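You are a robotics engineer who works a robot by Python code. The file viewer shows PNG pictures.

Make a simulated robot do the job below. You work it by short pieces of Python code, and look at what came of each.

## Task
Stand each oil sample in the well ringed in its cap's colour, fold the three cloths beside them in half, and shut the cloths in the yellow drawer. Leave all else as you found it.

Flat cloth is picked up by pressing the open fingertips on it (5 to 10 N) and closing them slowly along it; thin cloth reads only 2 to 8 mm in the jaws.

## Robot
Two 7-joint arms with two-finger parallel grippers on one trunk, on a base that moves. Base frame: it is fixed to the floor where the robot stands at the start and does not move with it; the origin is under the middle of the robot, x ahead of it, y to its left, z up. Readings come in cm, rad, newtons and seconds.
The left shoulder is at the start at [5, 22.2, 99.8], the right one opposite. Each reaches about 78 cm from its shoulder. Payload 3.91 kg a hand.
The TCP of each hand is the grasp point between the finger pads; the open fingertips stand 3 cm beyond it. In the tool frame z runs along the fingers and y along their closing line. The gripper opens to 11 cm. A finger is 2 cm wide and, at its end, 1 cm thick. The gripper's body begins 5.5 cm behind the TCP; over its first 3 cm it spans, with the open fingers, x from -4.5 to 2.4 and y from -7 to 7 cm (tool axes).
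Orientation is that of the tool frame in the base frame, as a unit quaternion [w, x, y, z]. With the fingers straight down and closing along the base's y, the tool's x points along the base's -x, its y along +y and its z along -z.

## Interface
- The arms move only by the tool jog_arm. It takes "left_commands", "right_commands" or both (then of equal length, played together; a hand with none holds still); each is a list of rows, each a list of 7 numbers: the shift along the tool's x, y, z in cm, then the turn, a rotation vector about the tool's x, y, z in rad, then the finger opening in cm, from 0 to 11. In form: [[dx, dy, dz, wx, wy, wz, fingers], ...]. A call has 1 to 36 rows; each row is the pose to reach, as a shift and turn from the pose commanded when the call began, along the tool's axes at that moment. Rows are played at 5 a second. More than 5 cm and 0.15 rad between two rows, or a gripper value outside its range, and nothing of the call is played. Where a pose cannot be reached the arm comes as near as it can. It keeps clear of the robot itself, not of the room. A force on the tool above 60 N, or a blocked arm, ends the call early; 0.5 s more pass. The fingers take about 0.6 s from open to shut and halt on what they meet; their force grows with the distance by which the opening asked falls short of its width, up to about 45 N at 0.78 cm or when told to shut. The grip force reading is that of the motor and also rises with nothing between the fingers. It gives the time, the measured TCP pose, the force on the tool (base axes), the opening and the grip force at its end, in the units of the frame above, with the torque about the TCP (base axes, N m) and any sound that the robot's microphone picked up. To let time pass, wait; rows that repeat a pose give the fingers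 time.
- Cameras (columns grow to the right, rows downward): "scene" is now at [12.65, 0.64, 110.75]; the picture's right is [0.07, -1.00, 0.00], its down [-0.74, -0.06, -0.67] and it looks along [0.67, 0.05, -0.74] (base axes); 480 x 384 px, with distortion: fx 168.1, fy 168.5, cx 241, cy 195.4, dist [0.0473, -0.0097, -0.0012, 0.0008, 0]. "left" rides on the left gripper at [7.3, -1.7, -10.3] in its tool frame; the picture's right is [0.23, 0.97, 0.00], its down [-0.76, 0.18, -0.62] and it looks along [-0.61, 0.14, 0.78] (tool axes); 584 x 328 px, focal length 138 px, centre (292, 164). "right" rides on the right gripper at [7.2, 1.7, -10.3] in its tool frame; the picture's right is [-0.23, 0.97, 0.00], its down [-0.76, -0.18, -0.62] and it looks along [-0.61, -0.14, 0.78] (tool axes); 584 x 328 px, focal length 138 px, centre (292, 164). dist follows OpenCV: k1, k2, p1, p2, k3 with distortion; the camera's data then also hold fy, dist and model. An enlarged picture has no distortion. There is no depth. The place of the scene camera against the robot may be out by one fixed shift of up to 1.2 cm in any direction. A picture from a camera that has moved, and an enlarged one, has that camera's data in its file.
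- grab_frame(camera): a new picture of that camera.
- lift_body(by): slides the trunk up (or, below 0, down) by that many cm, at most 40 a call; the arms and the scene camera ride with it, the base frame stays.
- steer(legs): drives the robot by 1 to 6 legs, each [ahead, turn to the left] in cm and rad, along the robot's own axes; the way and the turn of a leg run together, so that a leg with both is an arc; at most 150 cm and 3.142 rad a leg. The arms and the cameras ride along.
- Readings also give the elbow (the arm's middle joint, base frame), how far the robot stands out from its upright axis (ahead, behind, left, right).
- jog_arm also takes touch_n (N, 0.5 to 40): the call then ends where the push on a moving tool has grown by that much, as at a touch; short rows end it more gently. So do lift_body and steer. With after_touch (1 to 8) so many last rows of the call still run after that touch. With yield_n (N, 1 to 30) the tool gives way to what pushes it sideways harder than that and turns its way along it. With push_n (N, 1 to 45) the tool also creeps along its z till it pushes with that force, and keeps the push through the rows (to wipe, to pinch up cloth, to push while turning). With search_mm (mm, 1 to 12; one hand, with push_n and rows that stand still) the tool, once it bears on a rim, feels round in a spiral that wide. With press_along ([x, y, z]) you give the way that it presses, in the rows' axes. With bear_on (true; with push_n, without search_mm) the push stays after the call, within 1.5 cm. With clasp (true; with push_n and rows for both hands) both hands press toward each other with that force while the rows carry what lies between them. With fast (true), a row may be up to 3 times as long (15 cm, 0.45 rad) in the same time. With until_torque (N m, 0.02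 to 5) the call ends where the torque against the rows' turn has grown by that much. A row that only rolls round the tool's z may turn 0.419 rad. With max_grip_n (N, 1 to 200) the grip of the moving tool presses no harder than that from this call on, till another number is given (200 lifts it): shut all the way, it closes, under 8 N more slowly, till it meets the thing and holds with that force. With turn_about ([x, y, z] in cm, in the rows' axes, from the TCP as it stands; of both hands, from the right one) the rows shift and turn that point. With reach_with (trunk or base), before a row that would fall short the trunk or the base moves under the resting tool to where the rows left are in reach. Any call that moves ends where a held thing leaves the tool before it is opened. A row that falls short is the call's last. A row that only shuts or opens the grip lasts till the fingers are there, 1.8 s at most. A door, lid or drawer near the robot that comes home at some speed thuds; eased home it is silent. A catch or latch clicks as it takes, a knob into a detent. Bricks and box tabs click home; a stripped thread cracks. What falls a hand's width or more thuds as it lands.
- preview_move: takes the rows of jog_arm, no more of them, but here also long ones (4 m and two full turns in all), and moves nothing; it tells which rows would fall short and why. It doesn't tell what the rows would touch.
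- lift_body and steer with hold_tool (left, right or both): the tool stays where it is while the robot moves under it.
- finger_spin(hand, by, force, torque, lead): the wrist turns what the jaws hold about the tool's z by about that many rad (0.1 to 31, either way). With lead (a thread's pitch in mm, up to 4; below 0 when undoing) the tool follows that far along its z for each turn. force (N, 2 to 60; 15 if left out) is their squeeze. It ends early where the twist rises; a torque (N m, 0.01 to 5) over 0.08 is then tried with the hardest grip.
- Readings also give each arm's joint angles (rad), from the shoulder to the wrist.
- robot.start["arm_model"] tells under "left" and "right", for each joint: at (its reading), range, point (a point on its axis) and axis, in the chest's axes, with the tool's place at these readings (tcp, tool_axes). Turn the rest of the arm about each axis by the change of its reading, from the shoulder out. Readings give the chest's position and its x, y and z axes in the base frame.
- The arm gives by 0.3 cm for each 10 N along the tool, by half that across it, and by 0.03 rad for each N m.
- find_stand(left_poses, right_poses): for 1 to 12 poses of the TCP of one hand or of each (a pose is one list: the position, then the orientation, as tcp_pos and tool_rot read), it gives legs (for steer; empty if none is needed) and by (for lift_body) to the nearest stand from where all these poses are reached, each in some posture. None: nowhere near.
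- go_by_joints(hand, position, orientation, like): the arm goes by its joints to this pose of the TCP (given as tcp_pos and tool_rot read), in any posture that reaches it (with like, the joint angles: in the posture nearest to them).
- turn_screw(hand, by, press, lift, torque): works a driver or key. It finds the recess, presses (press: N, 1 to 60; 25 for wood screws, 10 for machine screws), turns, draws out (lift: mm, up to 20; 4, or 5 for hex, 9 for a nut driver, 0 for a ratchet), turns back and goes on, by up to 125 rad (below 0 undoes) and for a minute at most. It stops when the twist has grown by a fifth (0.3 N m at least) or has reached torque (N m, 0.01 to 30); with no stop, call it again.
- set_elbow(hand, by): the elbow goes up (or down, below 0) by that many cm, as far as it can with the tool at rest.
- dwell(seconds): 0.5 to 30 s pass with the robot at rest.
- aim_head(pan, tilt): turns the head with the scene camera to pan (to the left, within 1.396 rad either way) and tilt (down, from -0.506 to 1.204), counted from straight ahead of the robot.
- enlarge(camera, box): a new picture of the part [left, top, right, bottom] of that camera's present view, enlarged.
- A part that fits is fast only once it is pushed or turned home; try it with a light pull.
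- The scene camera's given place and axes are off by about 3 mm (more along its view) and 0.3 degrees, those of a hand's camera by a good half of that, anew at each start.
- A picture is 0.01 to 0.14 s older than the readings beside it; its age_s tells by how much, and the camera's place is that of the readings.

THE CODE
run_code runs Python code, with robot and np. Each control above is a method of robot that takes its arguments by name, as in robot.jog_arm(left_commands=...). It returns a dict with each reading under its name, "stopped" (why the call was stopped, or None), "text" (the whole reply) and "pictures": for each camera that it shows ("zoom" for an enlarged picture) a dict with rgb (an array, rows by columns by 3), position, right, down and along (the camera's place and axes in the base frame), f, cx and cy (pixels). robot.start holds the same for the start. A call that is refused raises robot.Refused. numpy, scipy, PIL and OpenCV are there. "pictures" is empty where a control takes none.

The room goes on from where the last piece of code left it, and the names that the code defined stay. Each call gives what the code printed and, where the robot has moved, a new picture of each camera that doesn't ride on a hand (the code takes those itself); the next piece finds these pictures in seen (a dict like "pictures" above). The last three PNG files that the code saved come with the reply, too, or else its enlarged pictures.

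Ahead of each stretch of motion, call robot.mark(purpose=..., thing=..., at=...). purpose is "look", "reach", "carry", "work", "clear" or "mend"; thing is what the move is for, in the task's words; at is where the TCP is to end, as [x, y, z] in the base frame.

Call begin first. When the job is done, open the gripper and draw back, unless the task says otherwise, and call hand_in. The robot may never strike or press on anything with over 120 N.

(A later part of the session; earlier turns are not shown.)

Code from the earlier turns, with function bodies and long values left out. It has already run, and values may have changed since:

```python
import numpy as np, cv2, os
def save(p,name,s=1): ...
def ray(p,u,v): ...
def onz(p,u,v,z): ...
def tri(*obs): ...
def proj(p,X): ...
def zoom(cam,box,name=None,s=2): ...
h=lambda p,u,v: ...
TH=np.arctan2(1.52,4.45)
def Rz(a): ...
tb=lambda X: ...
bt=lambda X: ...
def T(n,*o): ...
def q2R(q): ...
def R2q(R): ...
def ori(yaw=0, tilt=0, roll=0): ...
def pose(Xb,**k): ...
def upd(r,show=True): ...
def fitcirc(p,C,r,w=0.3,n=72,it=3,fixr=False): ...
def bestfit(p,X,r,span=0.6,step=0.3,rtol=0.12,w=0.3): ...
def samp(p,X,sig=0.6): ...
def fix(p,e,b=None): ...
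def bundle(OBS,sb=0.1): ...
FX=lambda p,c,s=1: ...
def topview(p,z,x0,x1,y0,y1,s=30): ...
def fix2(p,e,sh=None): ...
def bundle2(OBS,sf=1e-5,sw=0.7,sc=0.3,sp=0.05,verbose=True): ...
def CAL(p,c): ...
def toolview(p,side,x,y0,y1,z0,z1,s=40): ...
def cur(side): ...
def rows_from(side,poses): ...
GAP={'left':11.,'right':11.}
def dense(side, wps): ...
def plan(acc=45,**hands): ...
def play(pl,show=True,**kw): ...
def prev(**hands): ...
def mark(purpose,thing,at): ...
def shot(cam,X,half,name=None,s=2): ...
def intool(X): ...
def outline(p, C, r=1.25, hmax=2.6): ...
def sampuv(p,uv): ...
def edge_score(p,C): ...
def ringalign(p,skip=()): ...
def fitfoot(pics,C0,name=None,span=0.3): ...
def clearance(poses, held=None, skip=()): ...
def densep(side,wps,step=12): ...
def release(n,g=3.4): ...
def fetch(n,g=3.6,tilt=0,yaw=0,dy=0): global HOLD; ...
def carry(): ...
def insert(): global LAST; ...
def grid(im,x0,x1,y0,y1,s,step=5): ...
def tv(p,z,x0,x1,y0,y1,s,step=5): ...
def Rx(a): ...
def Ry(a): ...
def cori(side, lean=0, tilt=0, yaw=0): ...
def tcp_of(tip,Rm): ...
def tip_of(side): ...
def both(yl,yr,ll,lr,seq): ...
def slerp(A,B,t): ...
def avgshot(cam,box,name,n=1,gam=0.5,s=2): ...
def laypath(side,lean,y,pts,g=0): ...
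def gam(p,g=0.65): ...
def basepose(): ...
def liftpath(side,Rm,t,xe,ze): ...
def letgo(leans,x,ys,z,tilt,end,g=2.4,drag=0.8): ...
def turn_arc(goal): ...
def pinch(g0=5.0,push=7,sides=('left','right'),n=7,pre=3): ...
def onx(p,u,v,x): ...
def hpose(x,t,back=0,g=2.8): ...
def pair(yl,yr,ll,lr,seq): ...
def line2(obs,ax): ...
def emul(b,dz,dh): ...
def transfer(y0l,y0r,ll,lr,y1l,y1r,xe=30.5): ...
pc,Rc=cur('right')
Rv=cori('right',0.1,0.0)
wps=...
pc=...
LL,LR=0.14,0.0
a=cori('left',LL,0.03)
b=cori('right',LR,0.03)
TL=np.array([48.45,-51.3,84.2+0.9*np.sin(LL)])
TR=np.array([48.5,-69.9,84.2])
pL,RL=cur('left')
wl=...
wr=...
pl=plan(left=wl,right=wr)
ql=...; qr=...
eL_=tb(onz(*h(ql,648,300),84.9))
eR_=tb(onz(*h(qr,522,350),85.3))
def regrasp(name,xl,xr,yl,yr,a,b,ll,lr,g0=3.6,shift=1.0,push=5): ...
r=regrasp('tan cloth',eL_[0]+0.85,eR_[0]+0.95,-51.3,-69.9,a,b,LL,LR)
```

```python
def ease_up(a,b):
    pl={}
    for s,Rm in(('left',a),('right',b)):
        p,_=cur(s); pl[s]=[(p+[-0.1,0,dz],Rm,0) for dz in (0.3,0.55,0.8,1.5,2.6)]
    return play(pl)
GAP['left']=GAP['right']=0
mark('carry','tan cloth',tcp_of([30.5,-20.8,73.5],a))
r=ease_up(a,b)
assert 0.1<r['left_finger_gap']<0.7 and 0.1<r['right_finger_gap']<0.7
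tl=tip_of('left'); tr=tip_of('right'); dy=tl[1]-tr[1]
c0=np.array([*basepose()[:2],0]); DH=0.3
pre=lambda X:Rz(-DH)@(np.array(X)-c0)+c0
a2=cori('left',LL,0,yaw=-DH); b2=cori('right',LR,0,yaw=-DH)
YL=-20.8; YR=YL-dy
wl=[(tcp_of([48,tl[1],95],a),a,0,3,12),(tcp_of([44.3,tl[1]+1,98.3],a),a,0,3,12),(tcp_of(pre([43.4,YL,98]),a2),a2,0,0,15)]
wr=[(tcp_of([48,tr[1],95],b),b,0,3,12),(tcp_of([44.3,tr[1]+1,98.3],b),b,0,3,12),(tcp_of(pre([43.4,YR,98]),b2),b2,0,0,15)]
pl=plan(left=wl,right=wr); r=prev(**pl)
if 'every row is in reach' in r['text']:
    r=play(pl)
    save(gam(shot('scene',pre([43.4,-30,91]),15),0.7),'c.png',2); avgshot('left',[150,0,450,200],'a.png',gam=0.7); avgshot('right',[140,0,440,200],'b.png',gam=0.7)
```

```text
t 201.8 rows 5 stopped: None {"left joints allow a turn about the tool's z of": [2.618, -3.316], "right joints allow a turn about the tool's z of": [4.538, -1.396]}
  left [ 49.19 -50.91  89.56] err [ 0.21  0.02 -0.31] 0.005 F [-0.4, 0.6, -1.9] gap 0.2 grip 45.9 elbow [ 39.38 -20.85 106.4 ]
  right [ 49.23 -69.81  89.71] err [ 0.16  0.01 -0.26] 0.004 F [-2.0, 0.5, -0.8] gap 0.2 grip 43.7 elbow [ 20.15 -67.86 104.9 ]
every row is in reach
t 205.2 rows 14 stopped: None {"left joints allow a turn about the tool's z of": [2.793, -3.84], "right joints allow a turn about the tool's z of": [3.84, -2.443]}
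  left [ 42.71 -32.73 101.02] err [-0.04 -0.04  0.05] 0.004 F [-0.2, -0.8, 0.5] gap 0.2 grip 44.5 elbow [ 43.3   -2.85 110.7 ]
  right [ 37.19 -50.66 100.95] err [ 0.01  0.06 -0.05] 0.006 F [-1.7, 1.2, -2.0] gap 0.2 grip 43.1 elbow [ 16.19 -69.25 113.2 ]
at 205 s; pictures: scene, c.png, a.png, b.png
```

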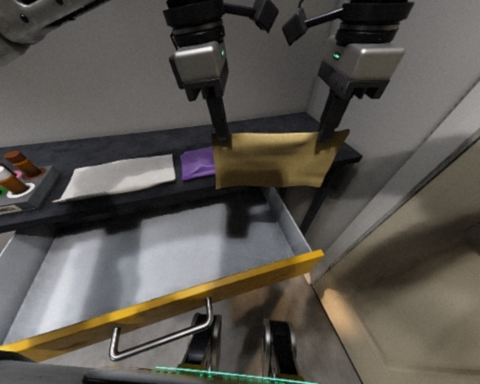

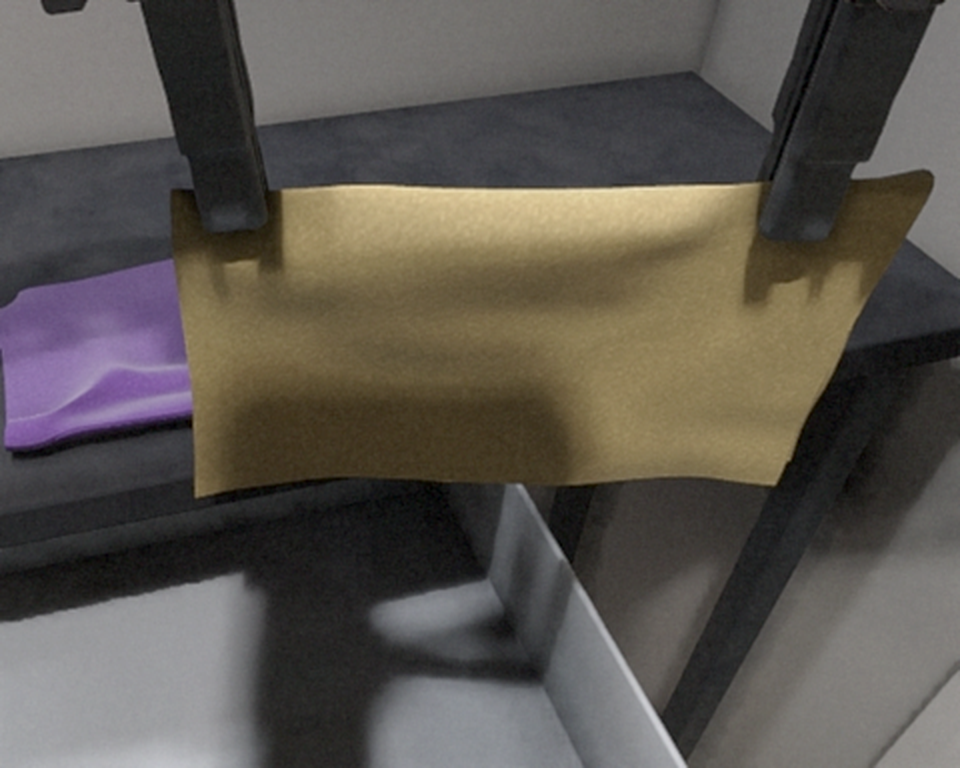

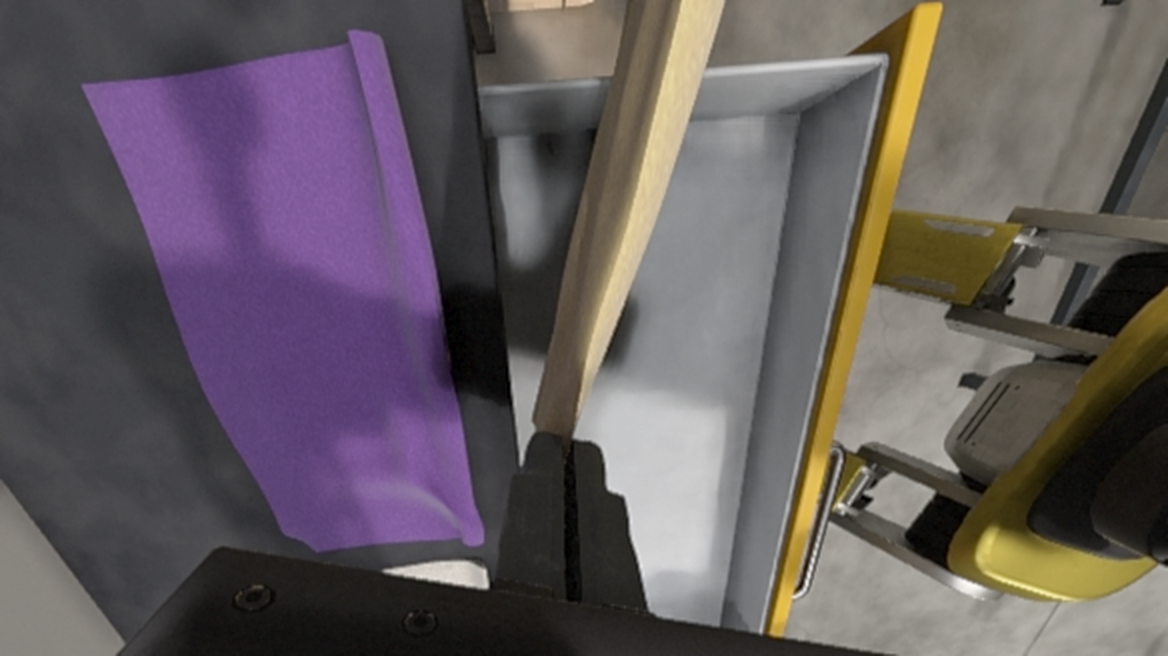

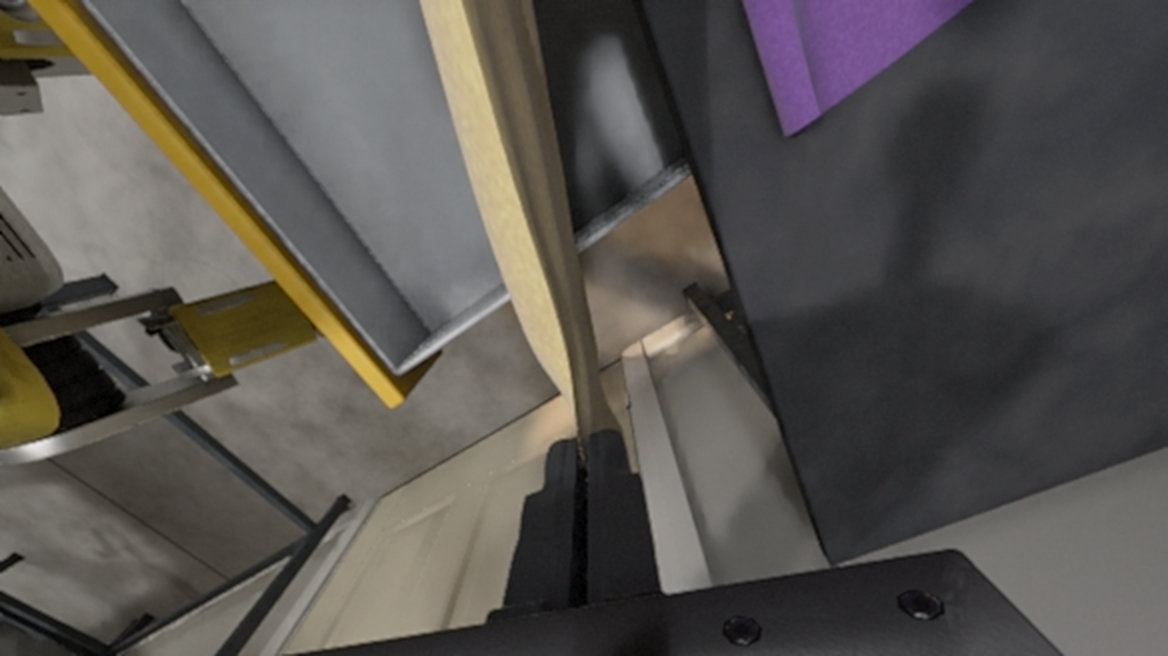

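```python
ql=CAL(zoom('left',[150,0,450,200]),'l'); qr=CAL(zoom('right',[140,0,440,200]),'r')
FC=T('floor corner',h(ql,797,113),h(qr,430,333)); T('top corner',h(ql,880,63),h(qr,399,368)); T('panel top outer corner',h(ql,942,4),h(qr,391,408))
r=upd(robot.steer(legs=[[0,DH]])); print(basepose(),tip_of('left'),tip_of('right'))
save(gam(shot('scene',[40,-30,84],24),0.7),'c.png',2); avgshot('left',[150,0,450,200],'a.png',gam=0.7); avgshot('right',[140,0,440,200],'b.png',gam=0.7)
```

```text
floor corner [ 38.66 -35.76  72.65] [0.07, 0.07] bench [ 25.02 -46.34  72.65]
top corner [ 38.63 -35.91  80.81] [0.11, 0.11] bench [ 24.95 -46.47  80.81]
panel top outer corner [ 37.38 -38.03  81.76] [0.07, 0.07] bench [ 23.08 -48.07  81.76]
t 206.9 stopped: None
left bench [ 43.46 -20.38 101.02] F [-0.1, 1.7, 0.4] gap 0.2 grip 45.0 elbow [ 35.2    8.37 110.7 ] q [ 1.82  0.47 -1.34  1.69 -1.27  1.74 -0.23]
right bench [ 43.54 -39.12 100.92] F [-1.1, -1.1, -0.2] gap 0.2 grip 42.9 elbow [ 28.98 -63.05 113.2 ] q [ 1.96  0.61 -1.53  1.71 -1.22  1.78 -0.48]
[  2.29 -24.11  -0.05] [ 43.47 -20.79  98.05] [ 43.55 -39.13  97.92]
at 208 s; pictures: scene, c.png, a.png, b.png
```

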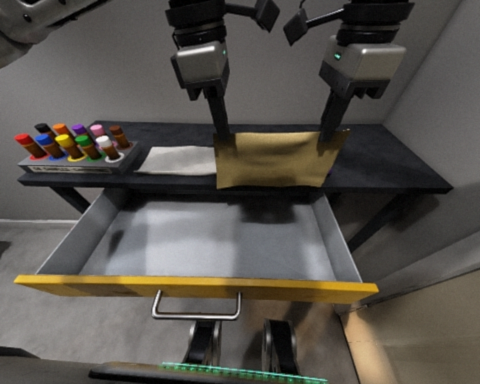

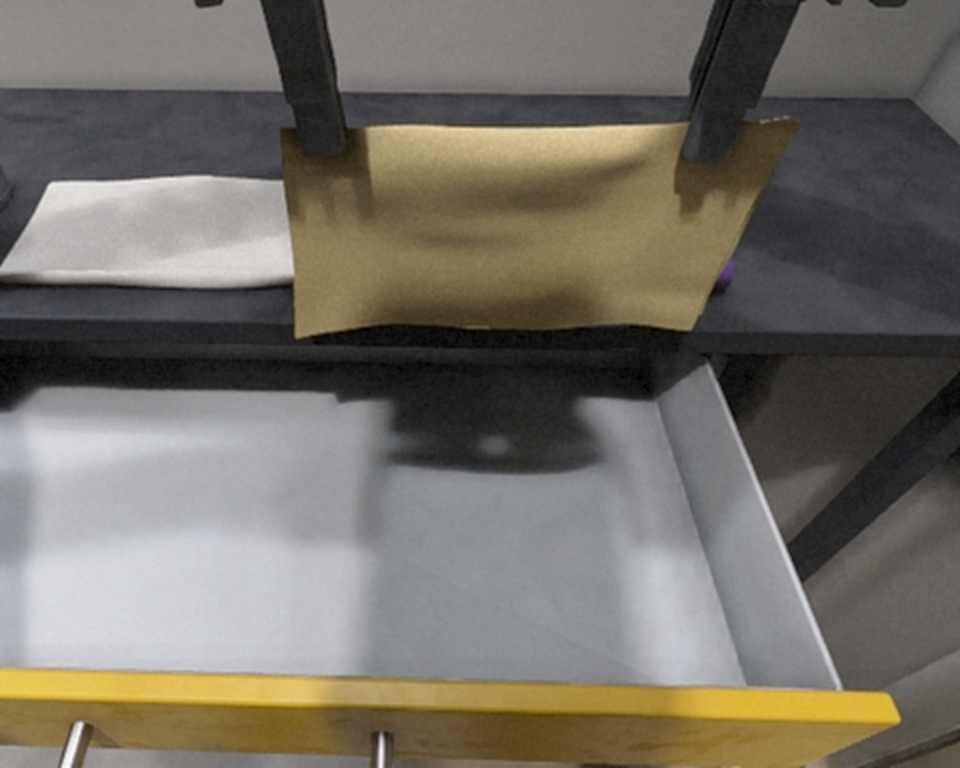

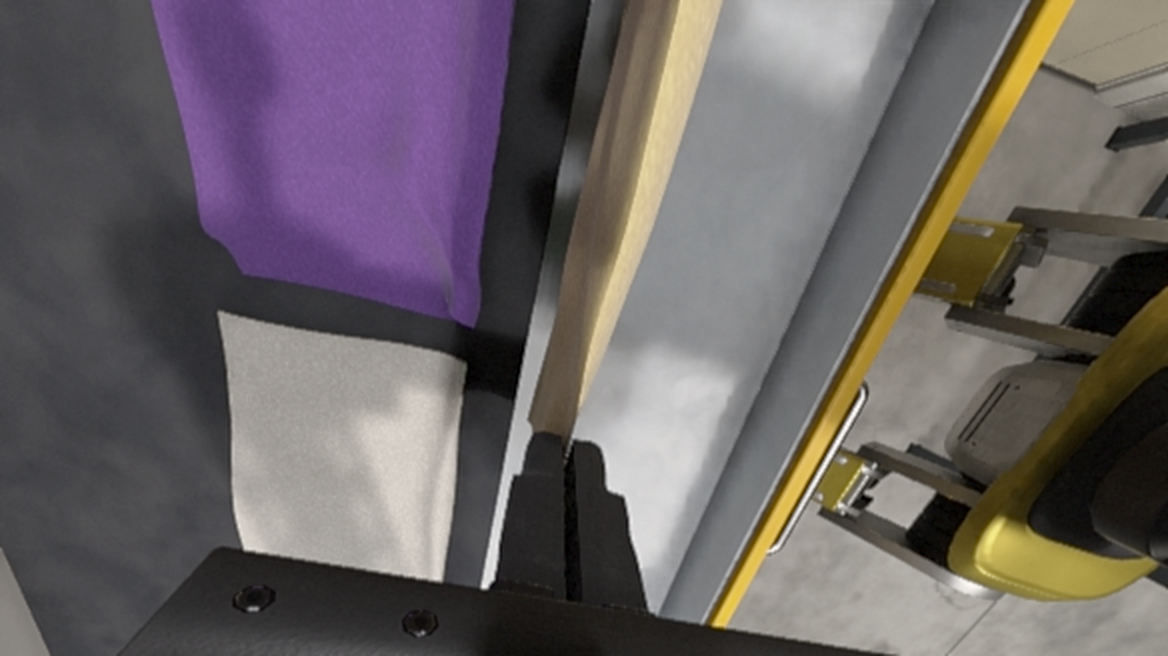

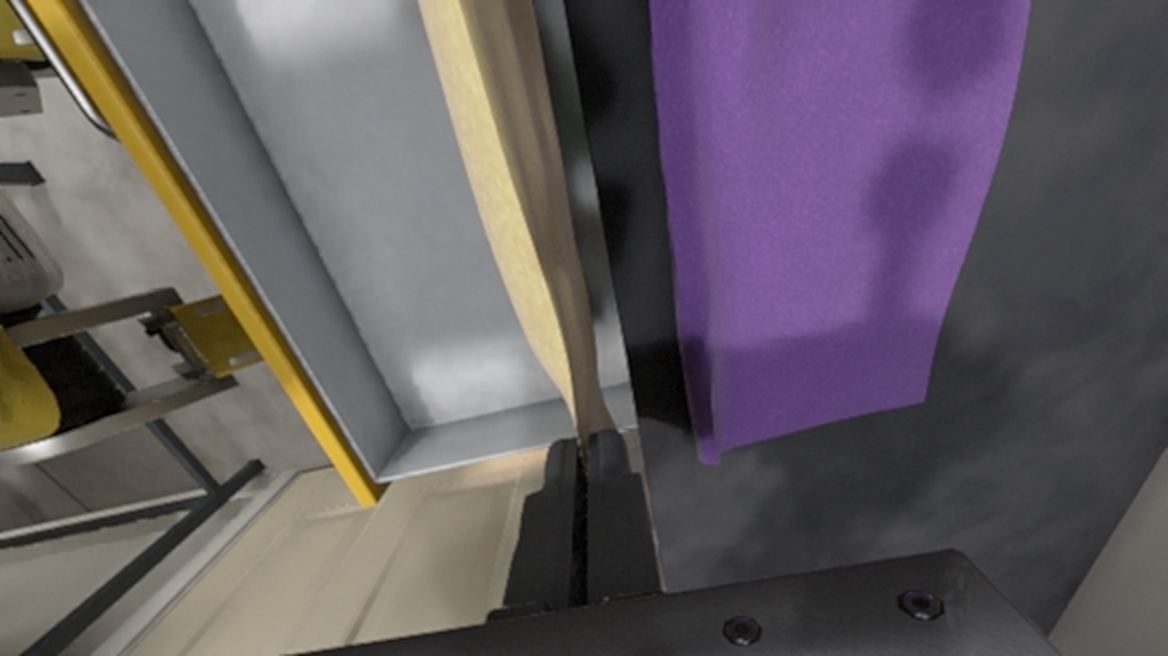

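```python
qs=shot('scene',[40,-30,84],24); qr3=CAL(zoom('right',[140,0,440,200]),'r'); ql3=CAL(zoom('left',[150,0,450,200]),'l')
print('wall foot y,z',line2([h(qs,700,540),h(qr3,480,414),h(ql,740,116)],[1,2]))
print('wall top y,z',line2([h(qs,775,520),h(qr3,480,461),h(ql,780,63)],[1,2]))
T('floor corner',h(ql,797,113),h(qr,430,333),h(qr3,413,430))
T('panel outer top corner',h(ql,942,4),h(qr,391,408),h(qr3,367,506),h(qs,899,722))
print('panel top inner x,z',line2([h(qs,450,680),h(qr3,240,290),h(ql3,885,285)],[0,2]))
print('hem',tb(onx(*h(qs,297,338),43.5)) if False else onx(*h(qs,297,338),43.3),onx(*h(qs,692,331),43.3),onx(*h(qs,500,328),43.3),onx(*h(qs,799,120),43.5))
```

```text
wall foot y,z [-46.75  70.56]
wall top y,z [-47.    79.67]
floor corner [ 38.07 -36.17  70.88] [0.14, 0.16, 0.14] bench [ 24.34 -46.54  70.88]
panel outer top corner [ 36.9  -38.44  80.61] [0.21, 0.08, 0.24, 0.05] bench [ 22.5  -48.31  80.61]
panel top inner x,z [23.86 80.54]
hem [ 43.3  -17.88  84.43] [ 43.3  -42.92  85.68] [ 43.3  -30.88  85.66] [ 43.5  -43.22  99.54]
at 208 s; pictures: 426_zoom.png, 427_zoom.png, 428_zoom.png
```

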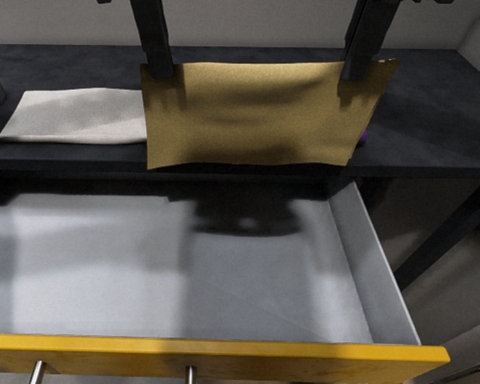

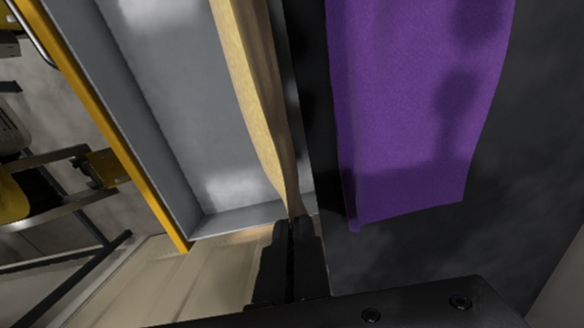

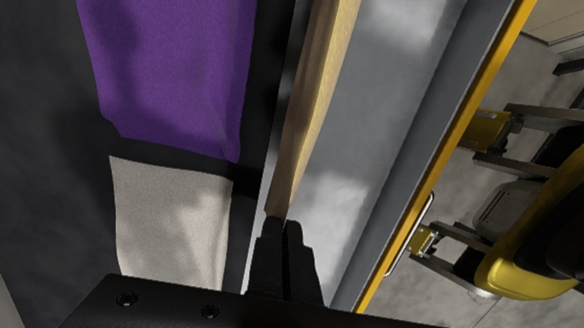

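```python
YL,YR=-22.0,-22.0-dy
pts=[(43.4,85.6,0.0,2,14),(40.6,83.0,0.03,2,8),(31.6,75.2,0.1,2,9),(29.9,73.6,0.1,0,6)]
pl=plan(left=laypath('left',LL,YL,pts),right=laypath('right',LR,YR,pts))
r=prev(**pl)
def bodygap(side,poses):
    # least height of the gripper body over the drawer's front panel
    w=9; X=np.array([[x,y,-5.5] for x in(-4.5,-2.4,2.4) for y in np.linspace(-5.8,5.8,25) if x>-3 or abs(y)<3])
    for p,Rm,g in poses:
        Q=X@(Rz(-TH)@Rm).T+p; m=Q[:,0]<24.8
        if m.any(): w=min(w,Q[m,2].min()-80.7)
    return w
print([bodygap(s,pl[s]) for s in pl])
def drawershots(yc):
    global ql,qr,qs
    ql=gam(CAL(zoom('left',[150,0,400,170]),'l'),0.7); qr=gam(CAL(zoom('right',[190,0,440,170]),'r'),0.7); save(ql,'a.png',2); save(qr,'b.png',2)
    save(np.concatenate([tv(ql,71.3,22,48,yc,yc+17,32,2),tv(qr,71.3,22,48,yc-17,yc,32,2)],1),'top.png')
if 'every row is in reach' in r['text']:
    r=play(pl); drawershots(-32)
```

```text
every row is in reach
[np.float64(0.44624854592868246), np.float64(0.7785015883116131)]
t 211.3 rows 17 stopped: None {"left joints allow a turn about the tool's z of": [4.189, -2.967], "right joints allow a turn about the tool's z of": [3.142, -3.316]}
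  left [ 29.61 -21.54  76.69] err [0.   0.04 0.05] 0.007 F [1.3, 0.5, -0.1] gap 0.2 grip 45.0 elbow [35.36  8.85 98.2 ]
  right [ 29.66 -40.47  76.59] err [ 0.06 -0.01  0.  ] 0.003 F [-0.6, -3.1, 0.2] gap 0.2 grip 43.1 elbow [ 26.02 -68.59 101.7 ]
at 211 s; pictures: scene, a.png, b.png, top.png
```

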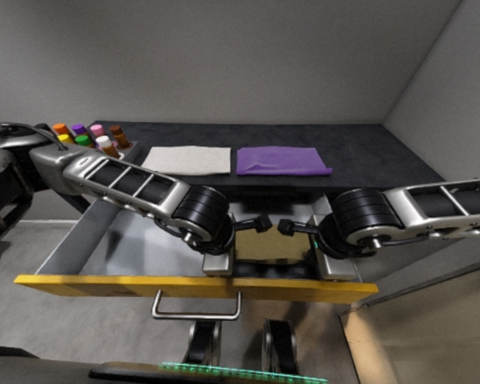

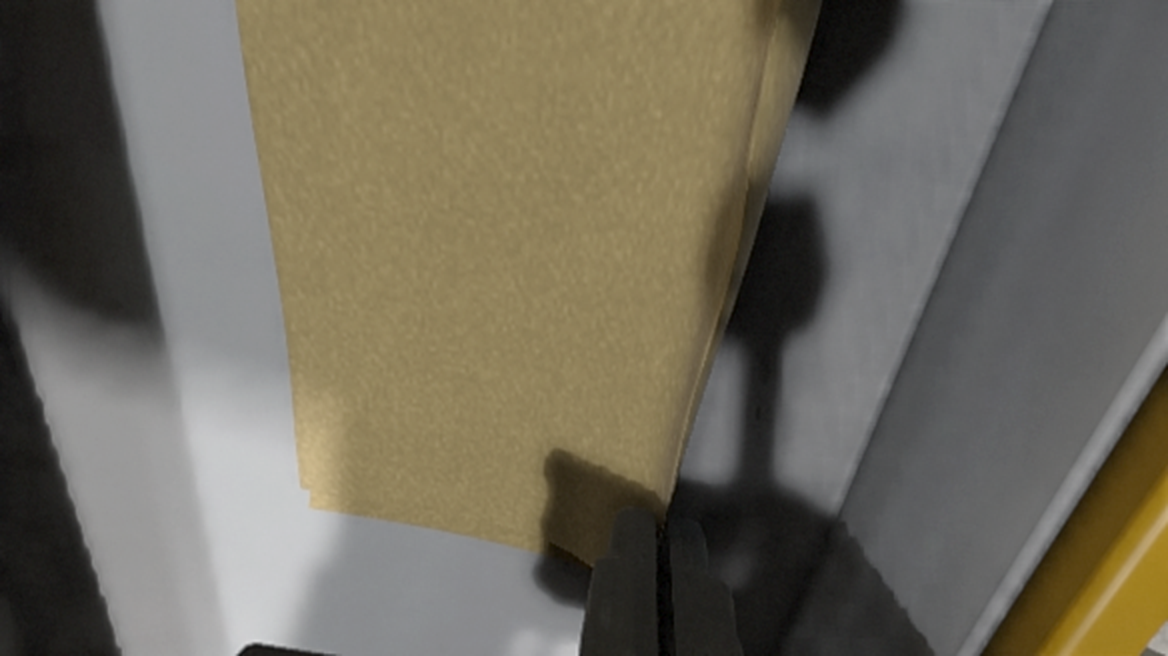

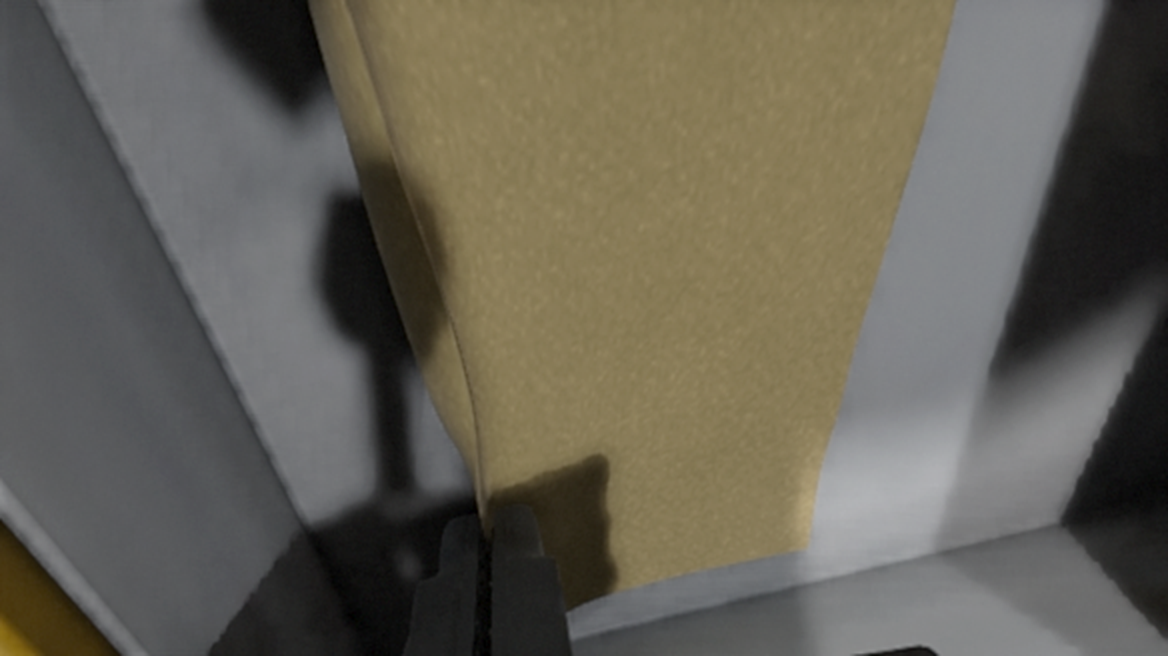

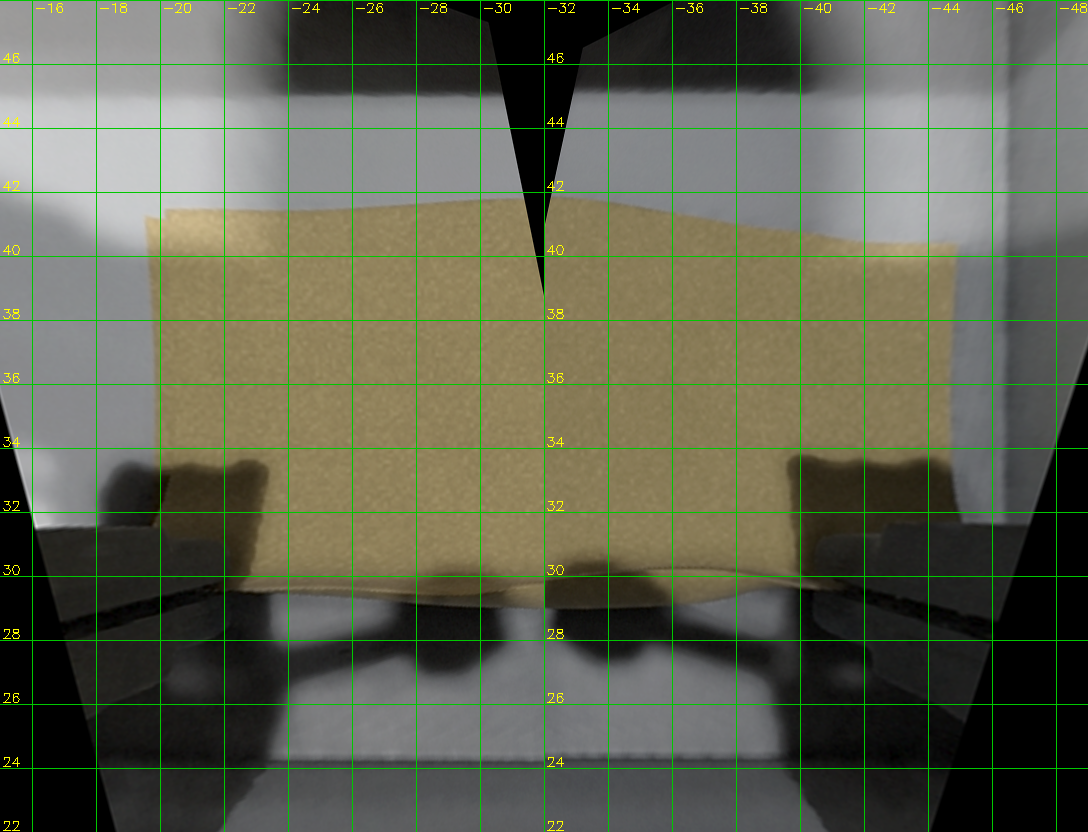

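```python
def drawer_release(x,z,ys,leans,ends,via_x=40):
    W={}
    for s in('left','right'):
        R1=cori(s,leans[s],0.1); R0=cori(s,leans[s],0.03); y=ys[s]; z0=z+0.6*np.sin(leans[s]); pe,Re,ge=ends[s]
        W[s]=[(tcp_of([x-0.2,y,z0+0.1],R1),R1,1.7,0,5),(tcp_of([x-1.9,y,z0+0.7],R1),R1,1.9,0.7,7),(tcp_of([x-1.2,y,z0+6],R0),R0,2.6,2,14),
              (tcp_of([via_x,0.4*y+0.6*pe[1],91],Re),Re,ge,4,20),(tcp_of(pe+[0,0,2.5],Re),Re,ge,2,18),(tcp_of(pe,Re),Re,ge,0,9)]
    return plan(**W)
L2,R2=0.06,0.06
a=cori('left',L2,0.03); b=cori('right',R2,0.03)
TL=np.array([49.0,-24.8,87.8]); TR=np.array([49.2,-44.8,87.8])
pl=drawer_release(29.9,73.6,{'left':YL,'right':YR},{'left':LL,'right':LR},{'left':(TL,a,4.0),'right':(TR,b,4.0)})
print([bodygap(s,pl[s]) for s in pl]); r=prev(**pl)
def split(pl,k): return {s:p[:k] for s,p in pl.items()},{s:p[k:] for s,p in pl.items()}
if 'every row is in reach' in r['text']:
    mark('clear','tan cloth',tcp_of(TL,a)); r=play(pl)
    ql=gam(shot('left',[49,-25,85],6),0.6); qr=gam(shot('right',[49,-45,85],6),0.6); qs=gam(shot('scene',[40,-33,78],19),0.6)
    save(ql,'a.png',2); save(qr,'b.png',2); save(qs,'c.png',2)
    print(tip_of('left'),tip_of('right'))
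```

```text
[np.float64(0.537981073906991), np.float64(0.8349245551611517)]
every row is in reach
t 214.5 rows 14 stopped: None {"left joints allow a turn about the tool's z of": [2.618, -3.316], "right joints allow a turn about the tool's z of": [3.665, -2.269]}
  left [ 48.87 -24.61  90.8 ] err [-0.04  0.01  0.01] 0.005 F [-0.5, 1.7, 0.2] gap 3.89 grip 0.0 elbow [ 37.46   2.95 105.9 ]
  right [ 49.09 -44.95  90.74] err [-0.02  0.03 -0.05] 0.004 F [-0.5, -1.6, 0.8] gap 4.1 grip 0.1 elbow [ 27.97 -66.3  107.6 ]
[ 48.97 -24.78  87.81] [ 49.18 -44.77  87.75]
at 214 s; pictures: scene, a.png, b.png, c.png
```

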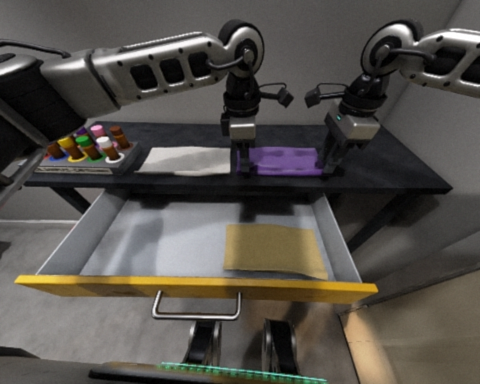

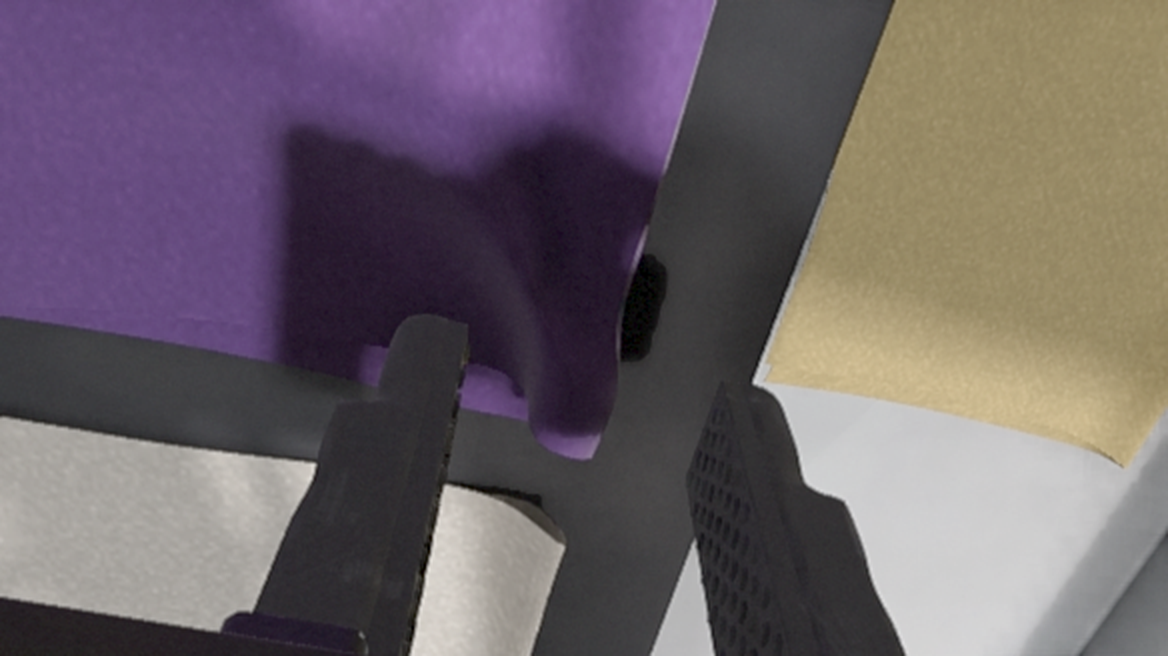

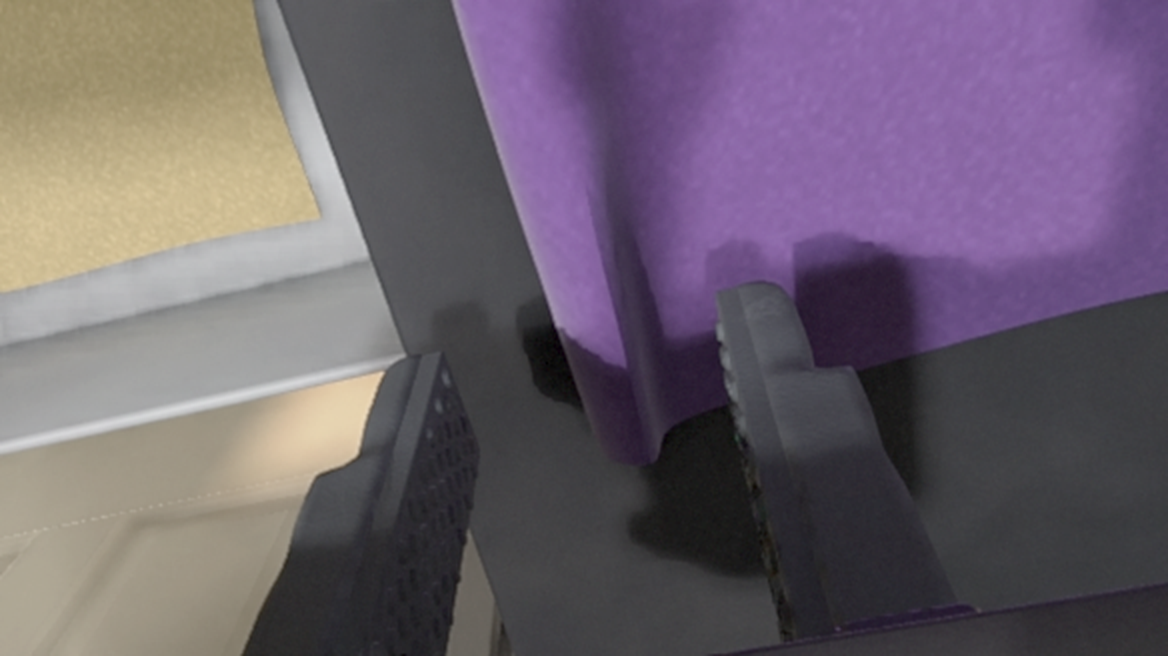

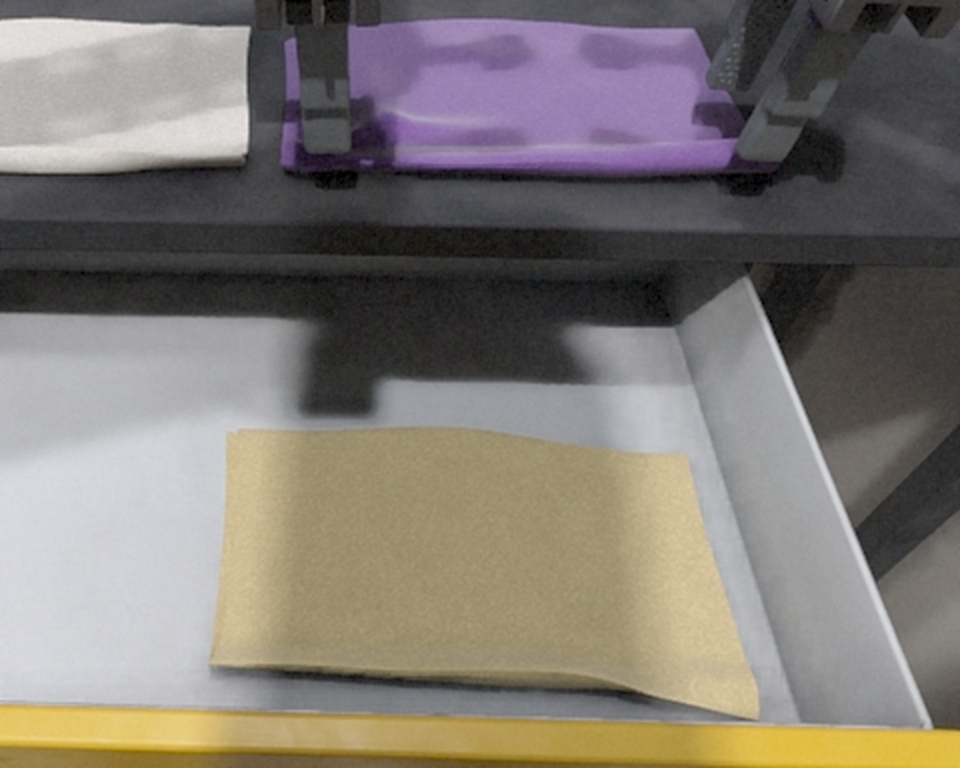

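```python
eL_=tb(onz(*h(ql,625,300),85.0)); eR_=tb(onz(*h(qr,560,340),85.5)); print(eL_,eR_)
assert 47.3<eL_[0]<49 and 47.3<eR_[0]<49.3
LL,LR=L2,R2
mark('reach','purple cloth',tcp_of([eL_[0]+1.2,-24.8,84.3],a))
r=regrasp('purple cloth',eL_[0]+1.2,eR_[0]+1.1,-24.8,-44.8,a,b,LL,LR,g0=4.0,shift=0.5)
avgshot('left',[235,60,375,190],'a.png',gam=0.6); avgshot('right',[210,60,350,190],'b.png',gam=0.6); save(gam(shot('scene',[53,-35,86],12),0.6),'c.png',2)
```

```text
[ 48.38 -25.72  85.  ] [ 48.56 -44.86  85.5 ]
t 228.4 rows 10 stopped: None {"left joints allow a turn about the tool's z of": [2.618, -3.316], "right joints allow a turn about the tool's z of": [3.665, -2.269]}
  left [ 49.82 -24.7   87.23] err [-0.13 -0.13 -0.42] 0.006 F [-2.1, -0.6, 5.1] gap 0.29 grip 16.0 elbow [ 37.62   2.79 104.  ]
  right [ 49.98 -44.86  87.28] err [-0.12  0.07 -0.35] 0.009 F [-4.6, -3.7, 5.2] gap 0.2 grip 44.6 elbow [ 28.67 -65.8  106.  ]
[ 49.92 -24.89  84.24] [ 50.07 -44.7   84.29]
at 228 s; pictures: scene, a.png, b.png, c.png
```

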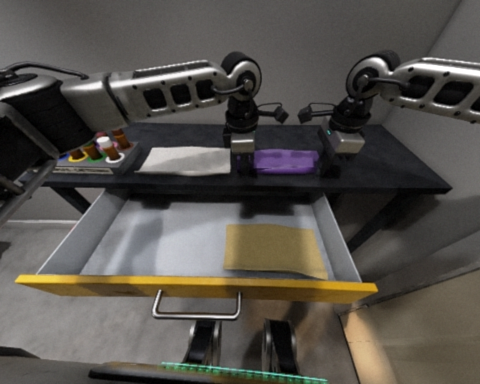

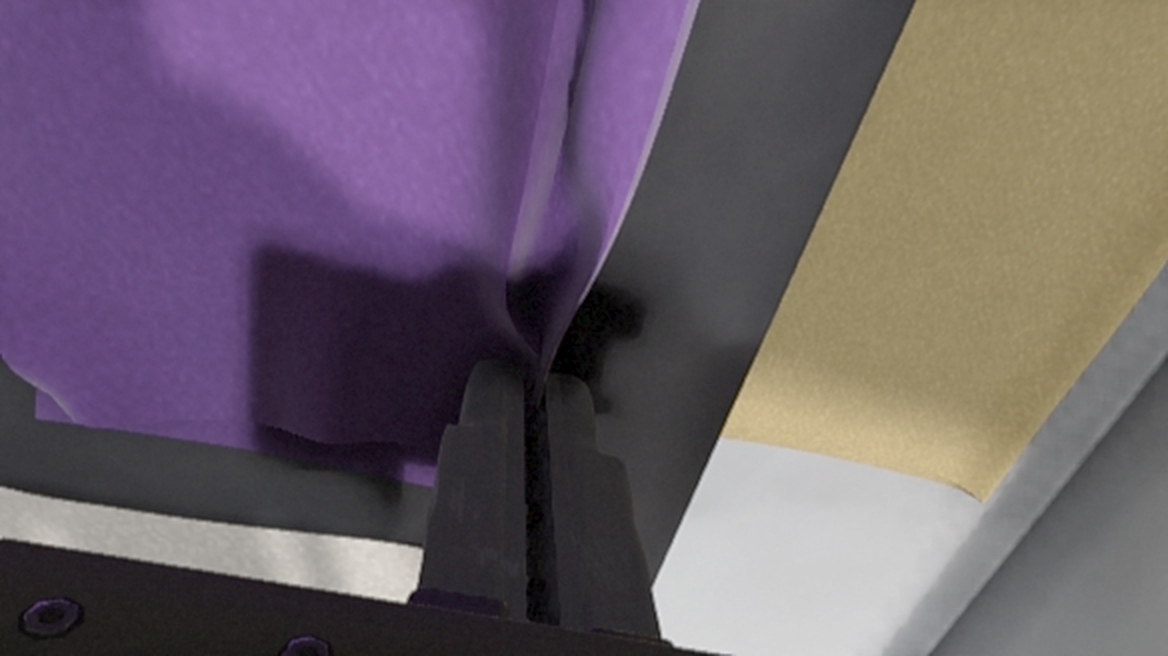

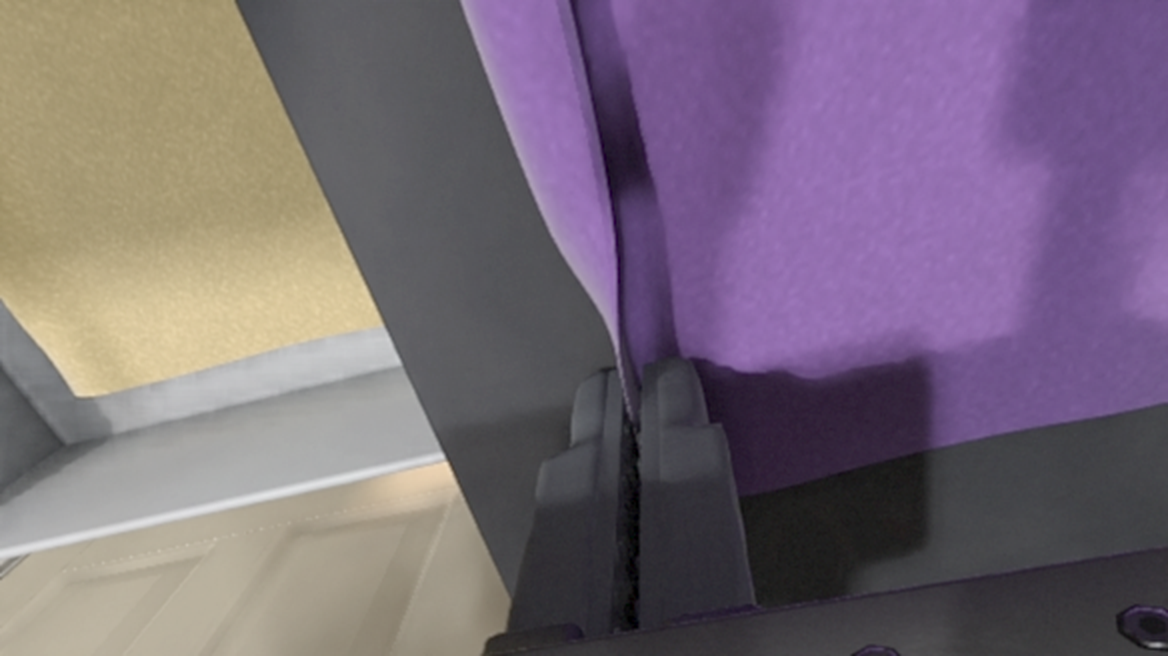

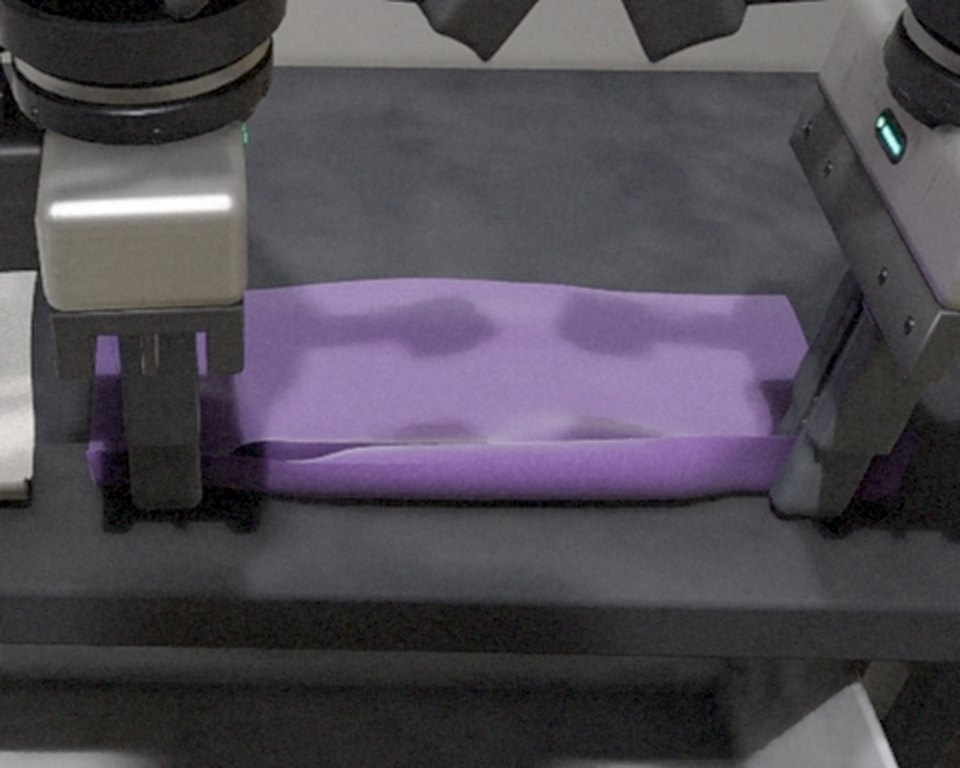

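```python
GAP['left']=GAP['right']=0
mark('carry','purple cloth',tcp_of([30,-22,74.5],a))
r=ease_up(a,b)
assert 0.1<r['left_finger_gap']<0.7 and 0.1<r['right_finger_gap']<0.7
tl=tip_of('left'); tr=tip_of('right'); dy=tl[1]-tr[1]
a0=cori('left',LL); b0=cori('right',LR)
YL=-21.8; YR=YL-dy-0.2
wl=[(tcp_of([48.5,tl[1],95.5],a0),a0,0,3,12),(tcp_of([43.4,YL,98.3],a0),a0,0,0,10)]
wr=[(tcp_of([48.5,tr[1],95.5],b0),b0,0,3,12),(tcp_of([43.4,YR,98.3],b0),b0,0,0,10)]
pl=plan(left=wl,right=wr); r=prev(**pl)
if 'every row is in reach' in r['text']:
    r=play(pl)
    qs=gam(shot('scene',[43.4,-32,91],13),0.7); save(qs,'c.png',2); avgshot('left',[150,0,450,200],'a.png',gam=0.7); avgshot('right',[140,0,440,200],'b.png',gam=0.7)
```

```text
t 230.2 rows 5 stopped: None {"left joints allow a turn about the tool's z of": [2.618, -3.316], "right joints allow a turn about the tool's z of": [4.014, -2.269]}
  left [ 49.89 -24.7   89.58] err [ 0.17 -0.   -0.25] 0.002 F [0.0, 1.0, -2.1] gap 0.25 grip 14.2 elbow [ 37.55   2.6  105.2 ]
  right [ 50.02 -44.91  89.54] err [ 0.14 -0.04 -0.34] 0.004 F [-0.1, -1.6, -1.3] gap 0.2 grip 44.5 elbow [ 28.54 -65.86 106.8 ]
every row is in reach
t 232.3 rows 8 stopped: None {"left joints allow a turn about the tool's z of": [2.793, -3.84], "right joints allow a turn about the tool's z of": [3.665, -2.443]}
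  left [ 43.38 -21.71 101.23] err [-0.02 -0.09 -0.06] 0.004 F [1.0, -1.4, -1.7] gap 0.25 grip 14.5 elbow [ 35.37   6.09 112.5 ]
  right [ 43.32 -42.07 101.22] err [-0.08 -0.05 -0.07] 0.006 F [-1.4, 0.4, -0.9] gap 0.2 grip 45.5 elbow [ 27.31 -65.76 111.7 ]
at 233 s; pictures: scene, c.png, a.png, b.png
```

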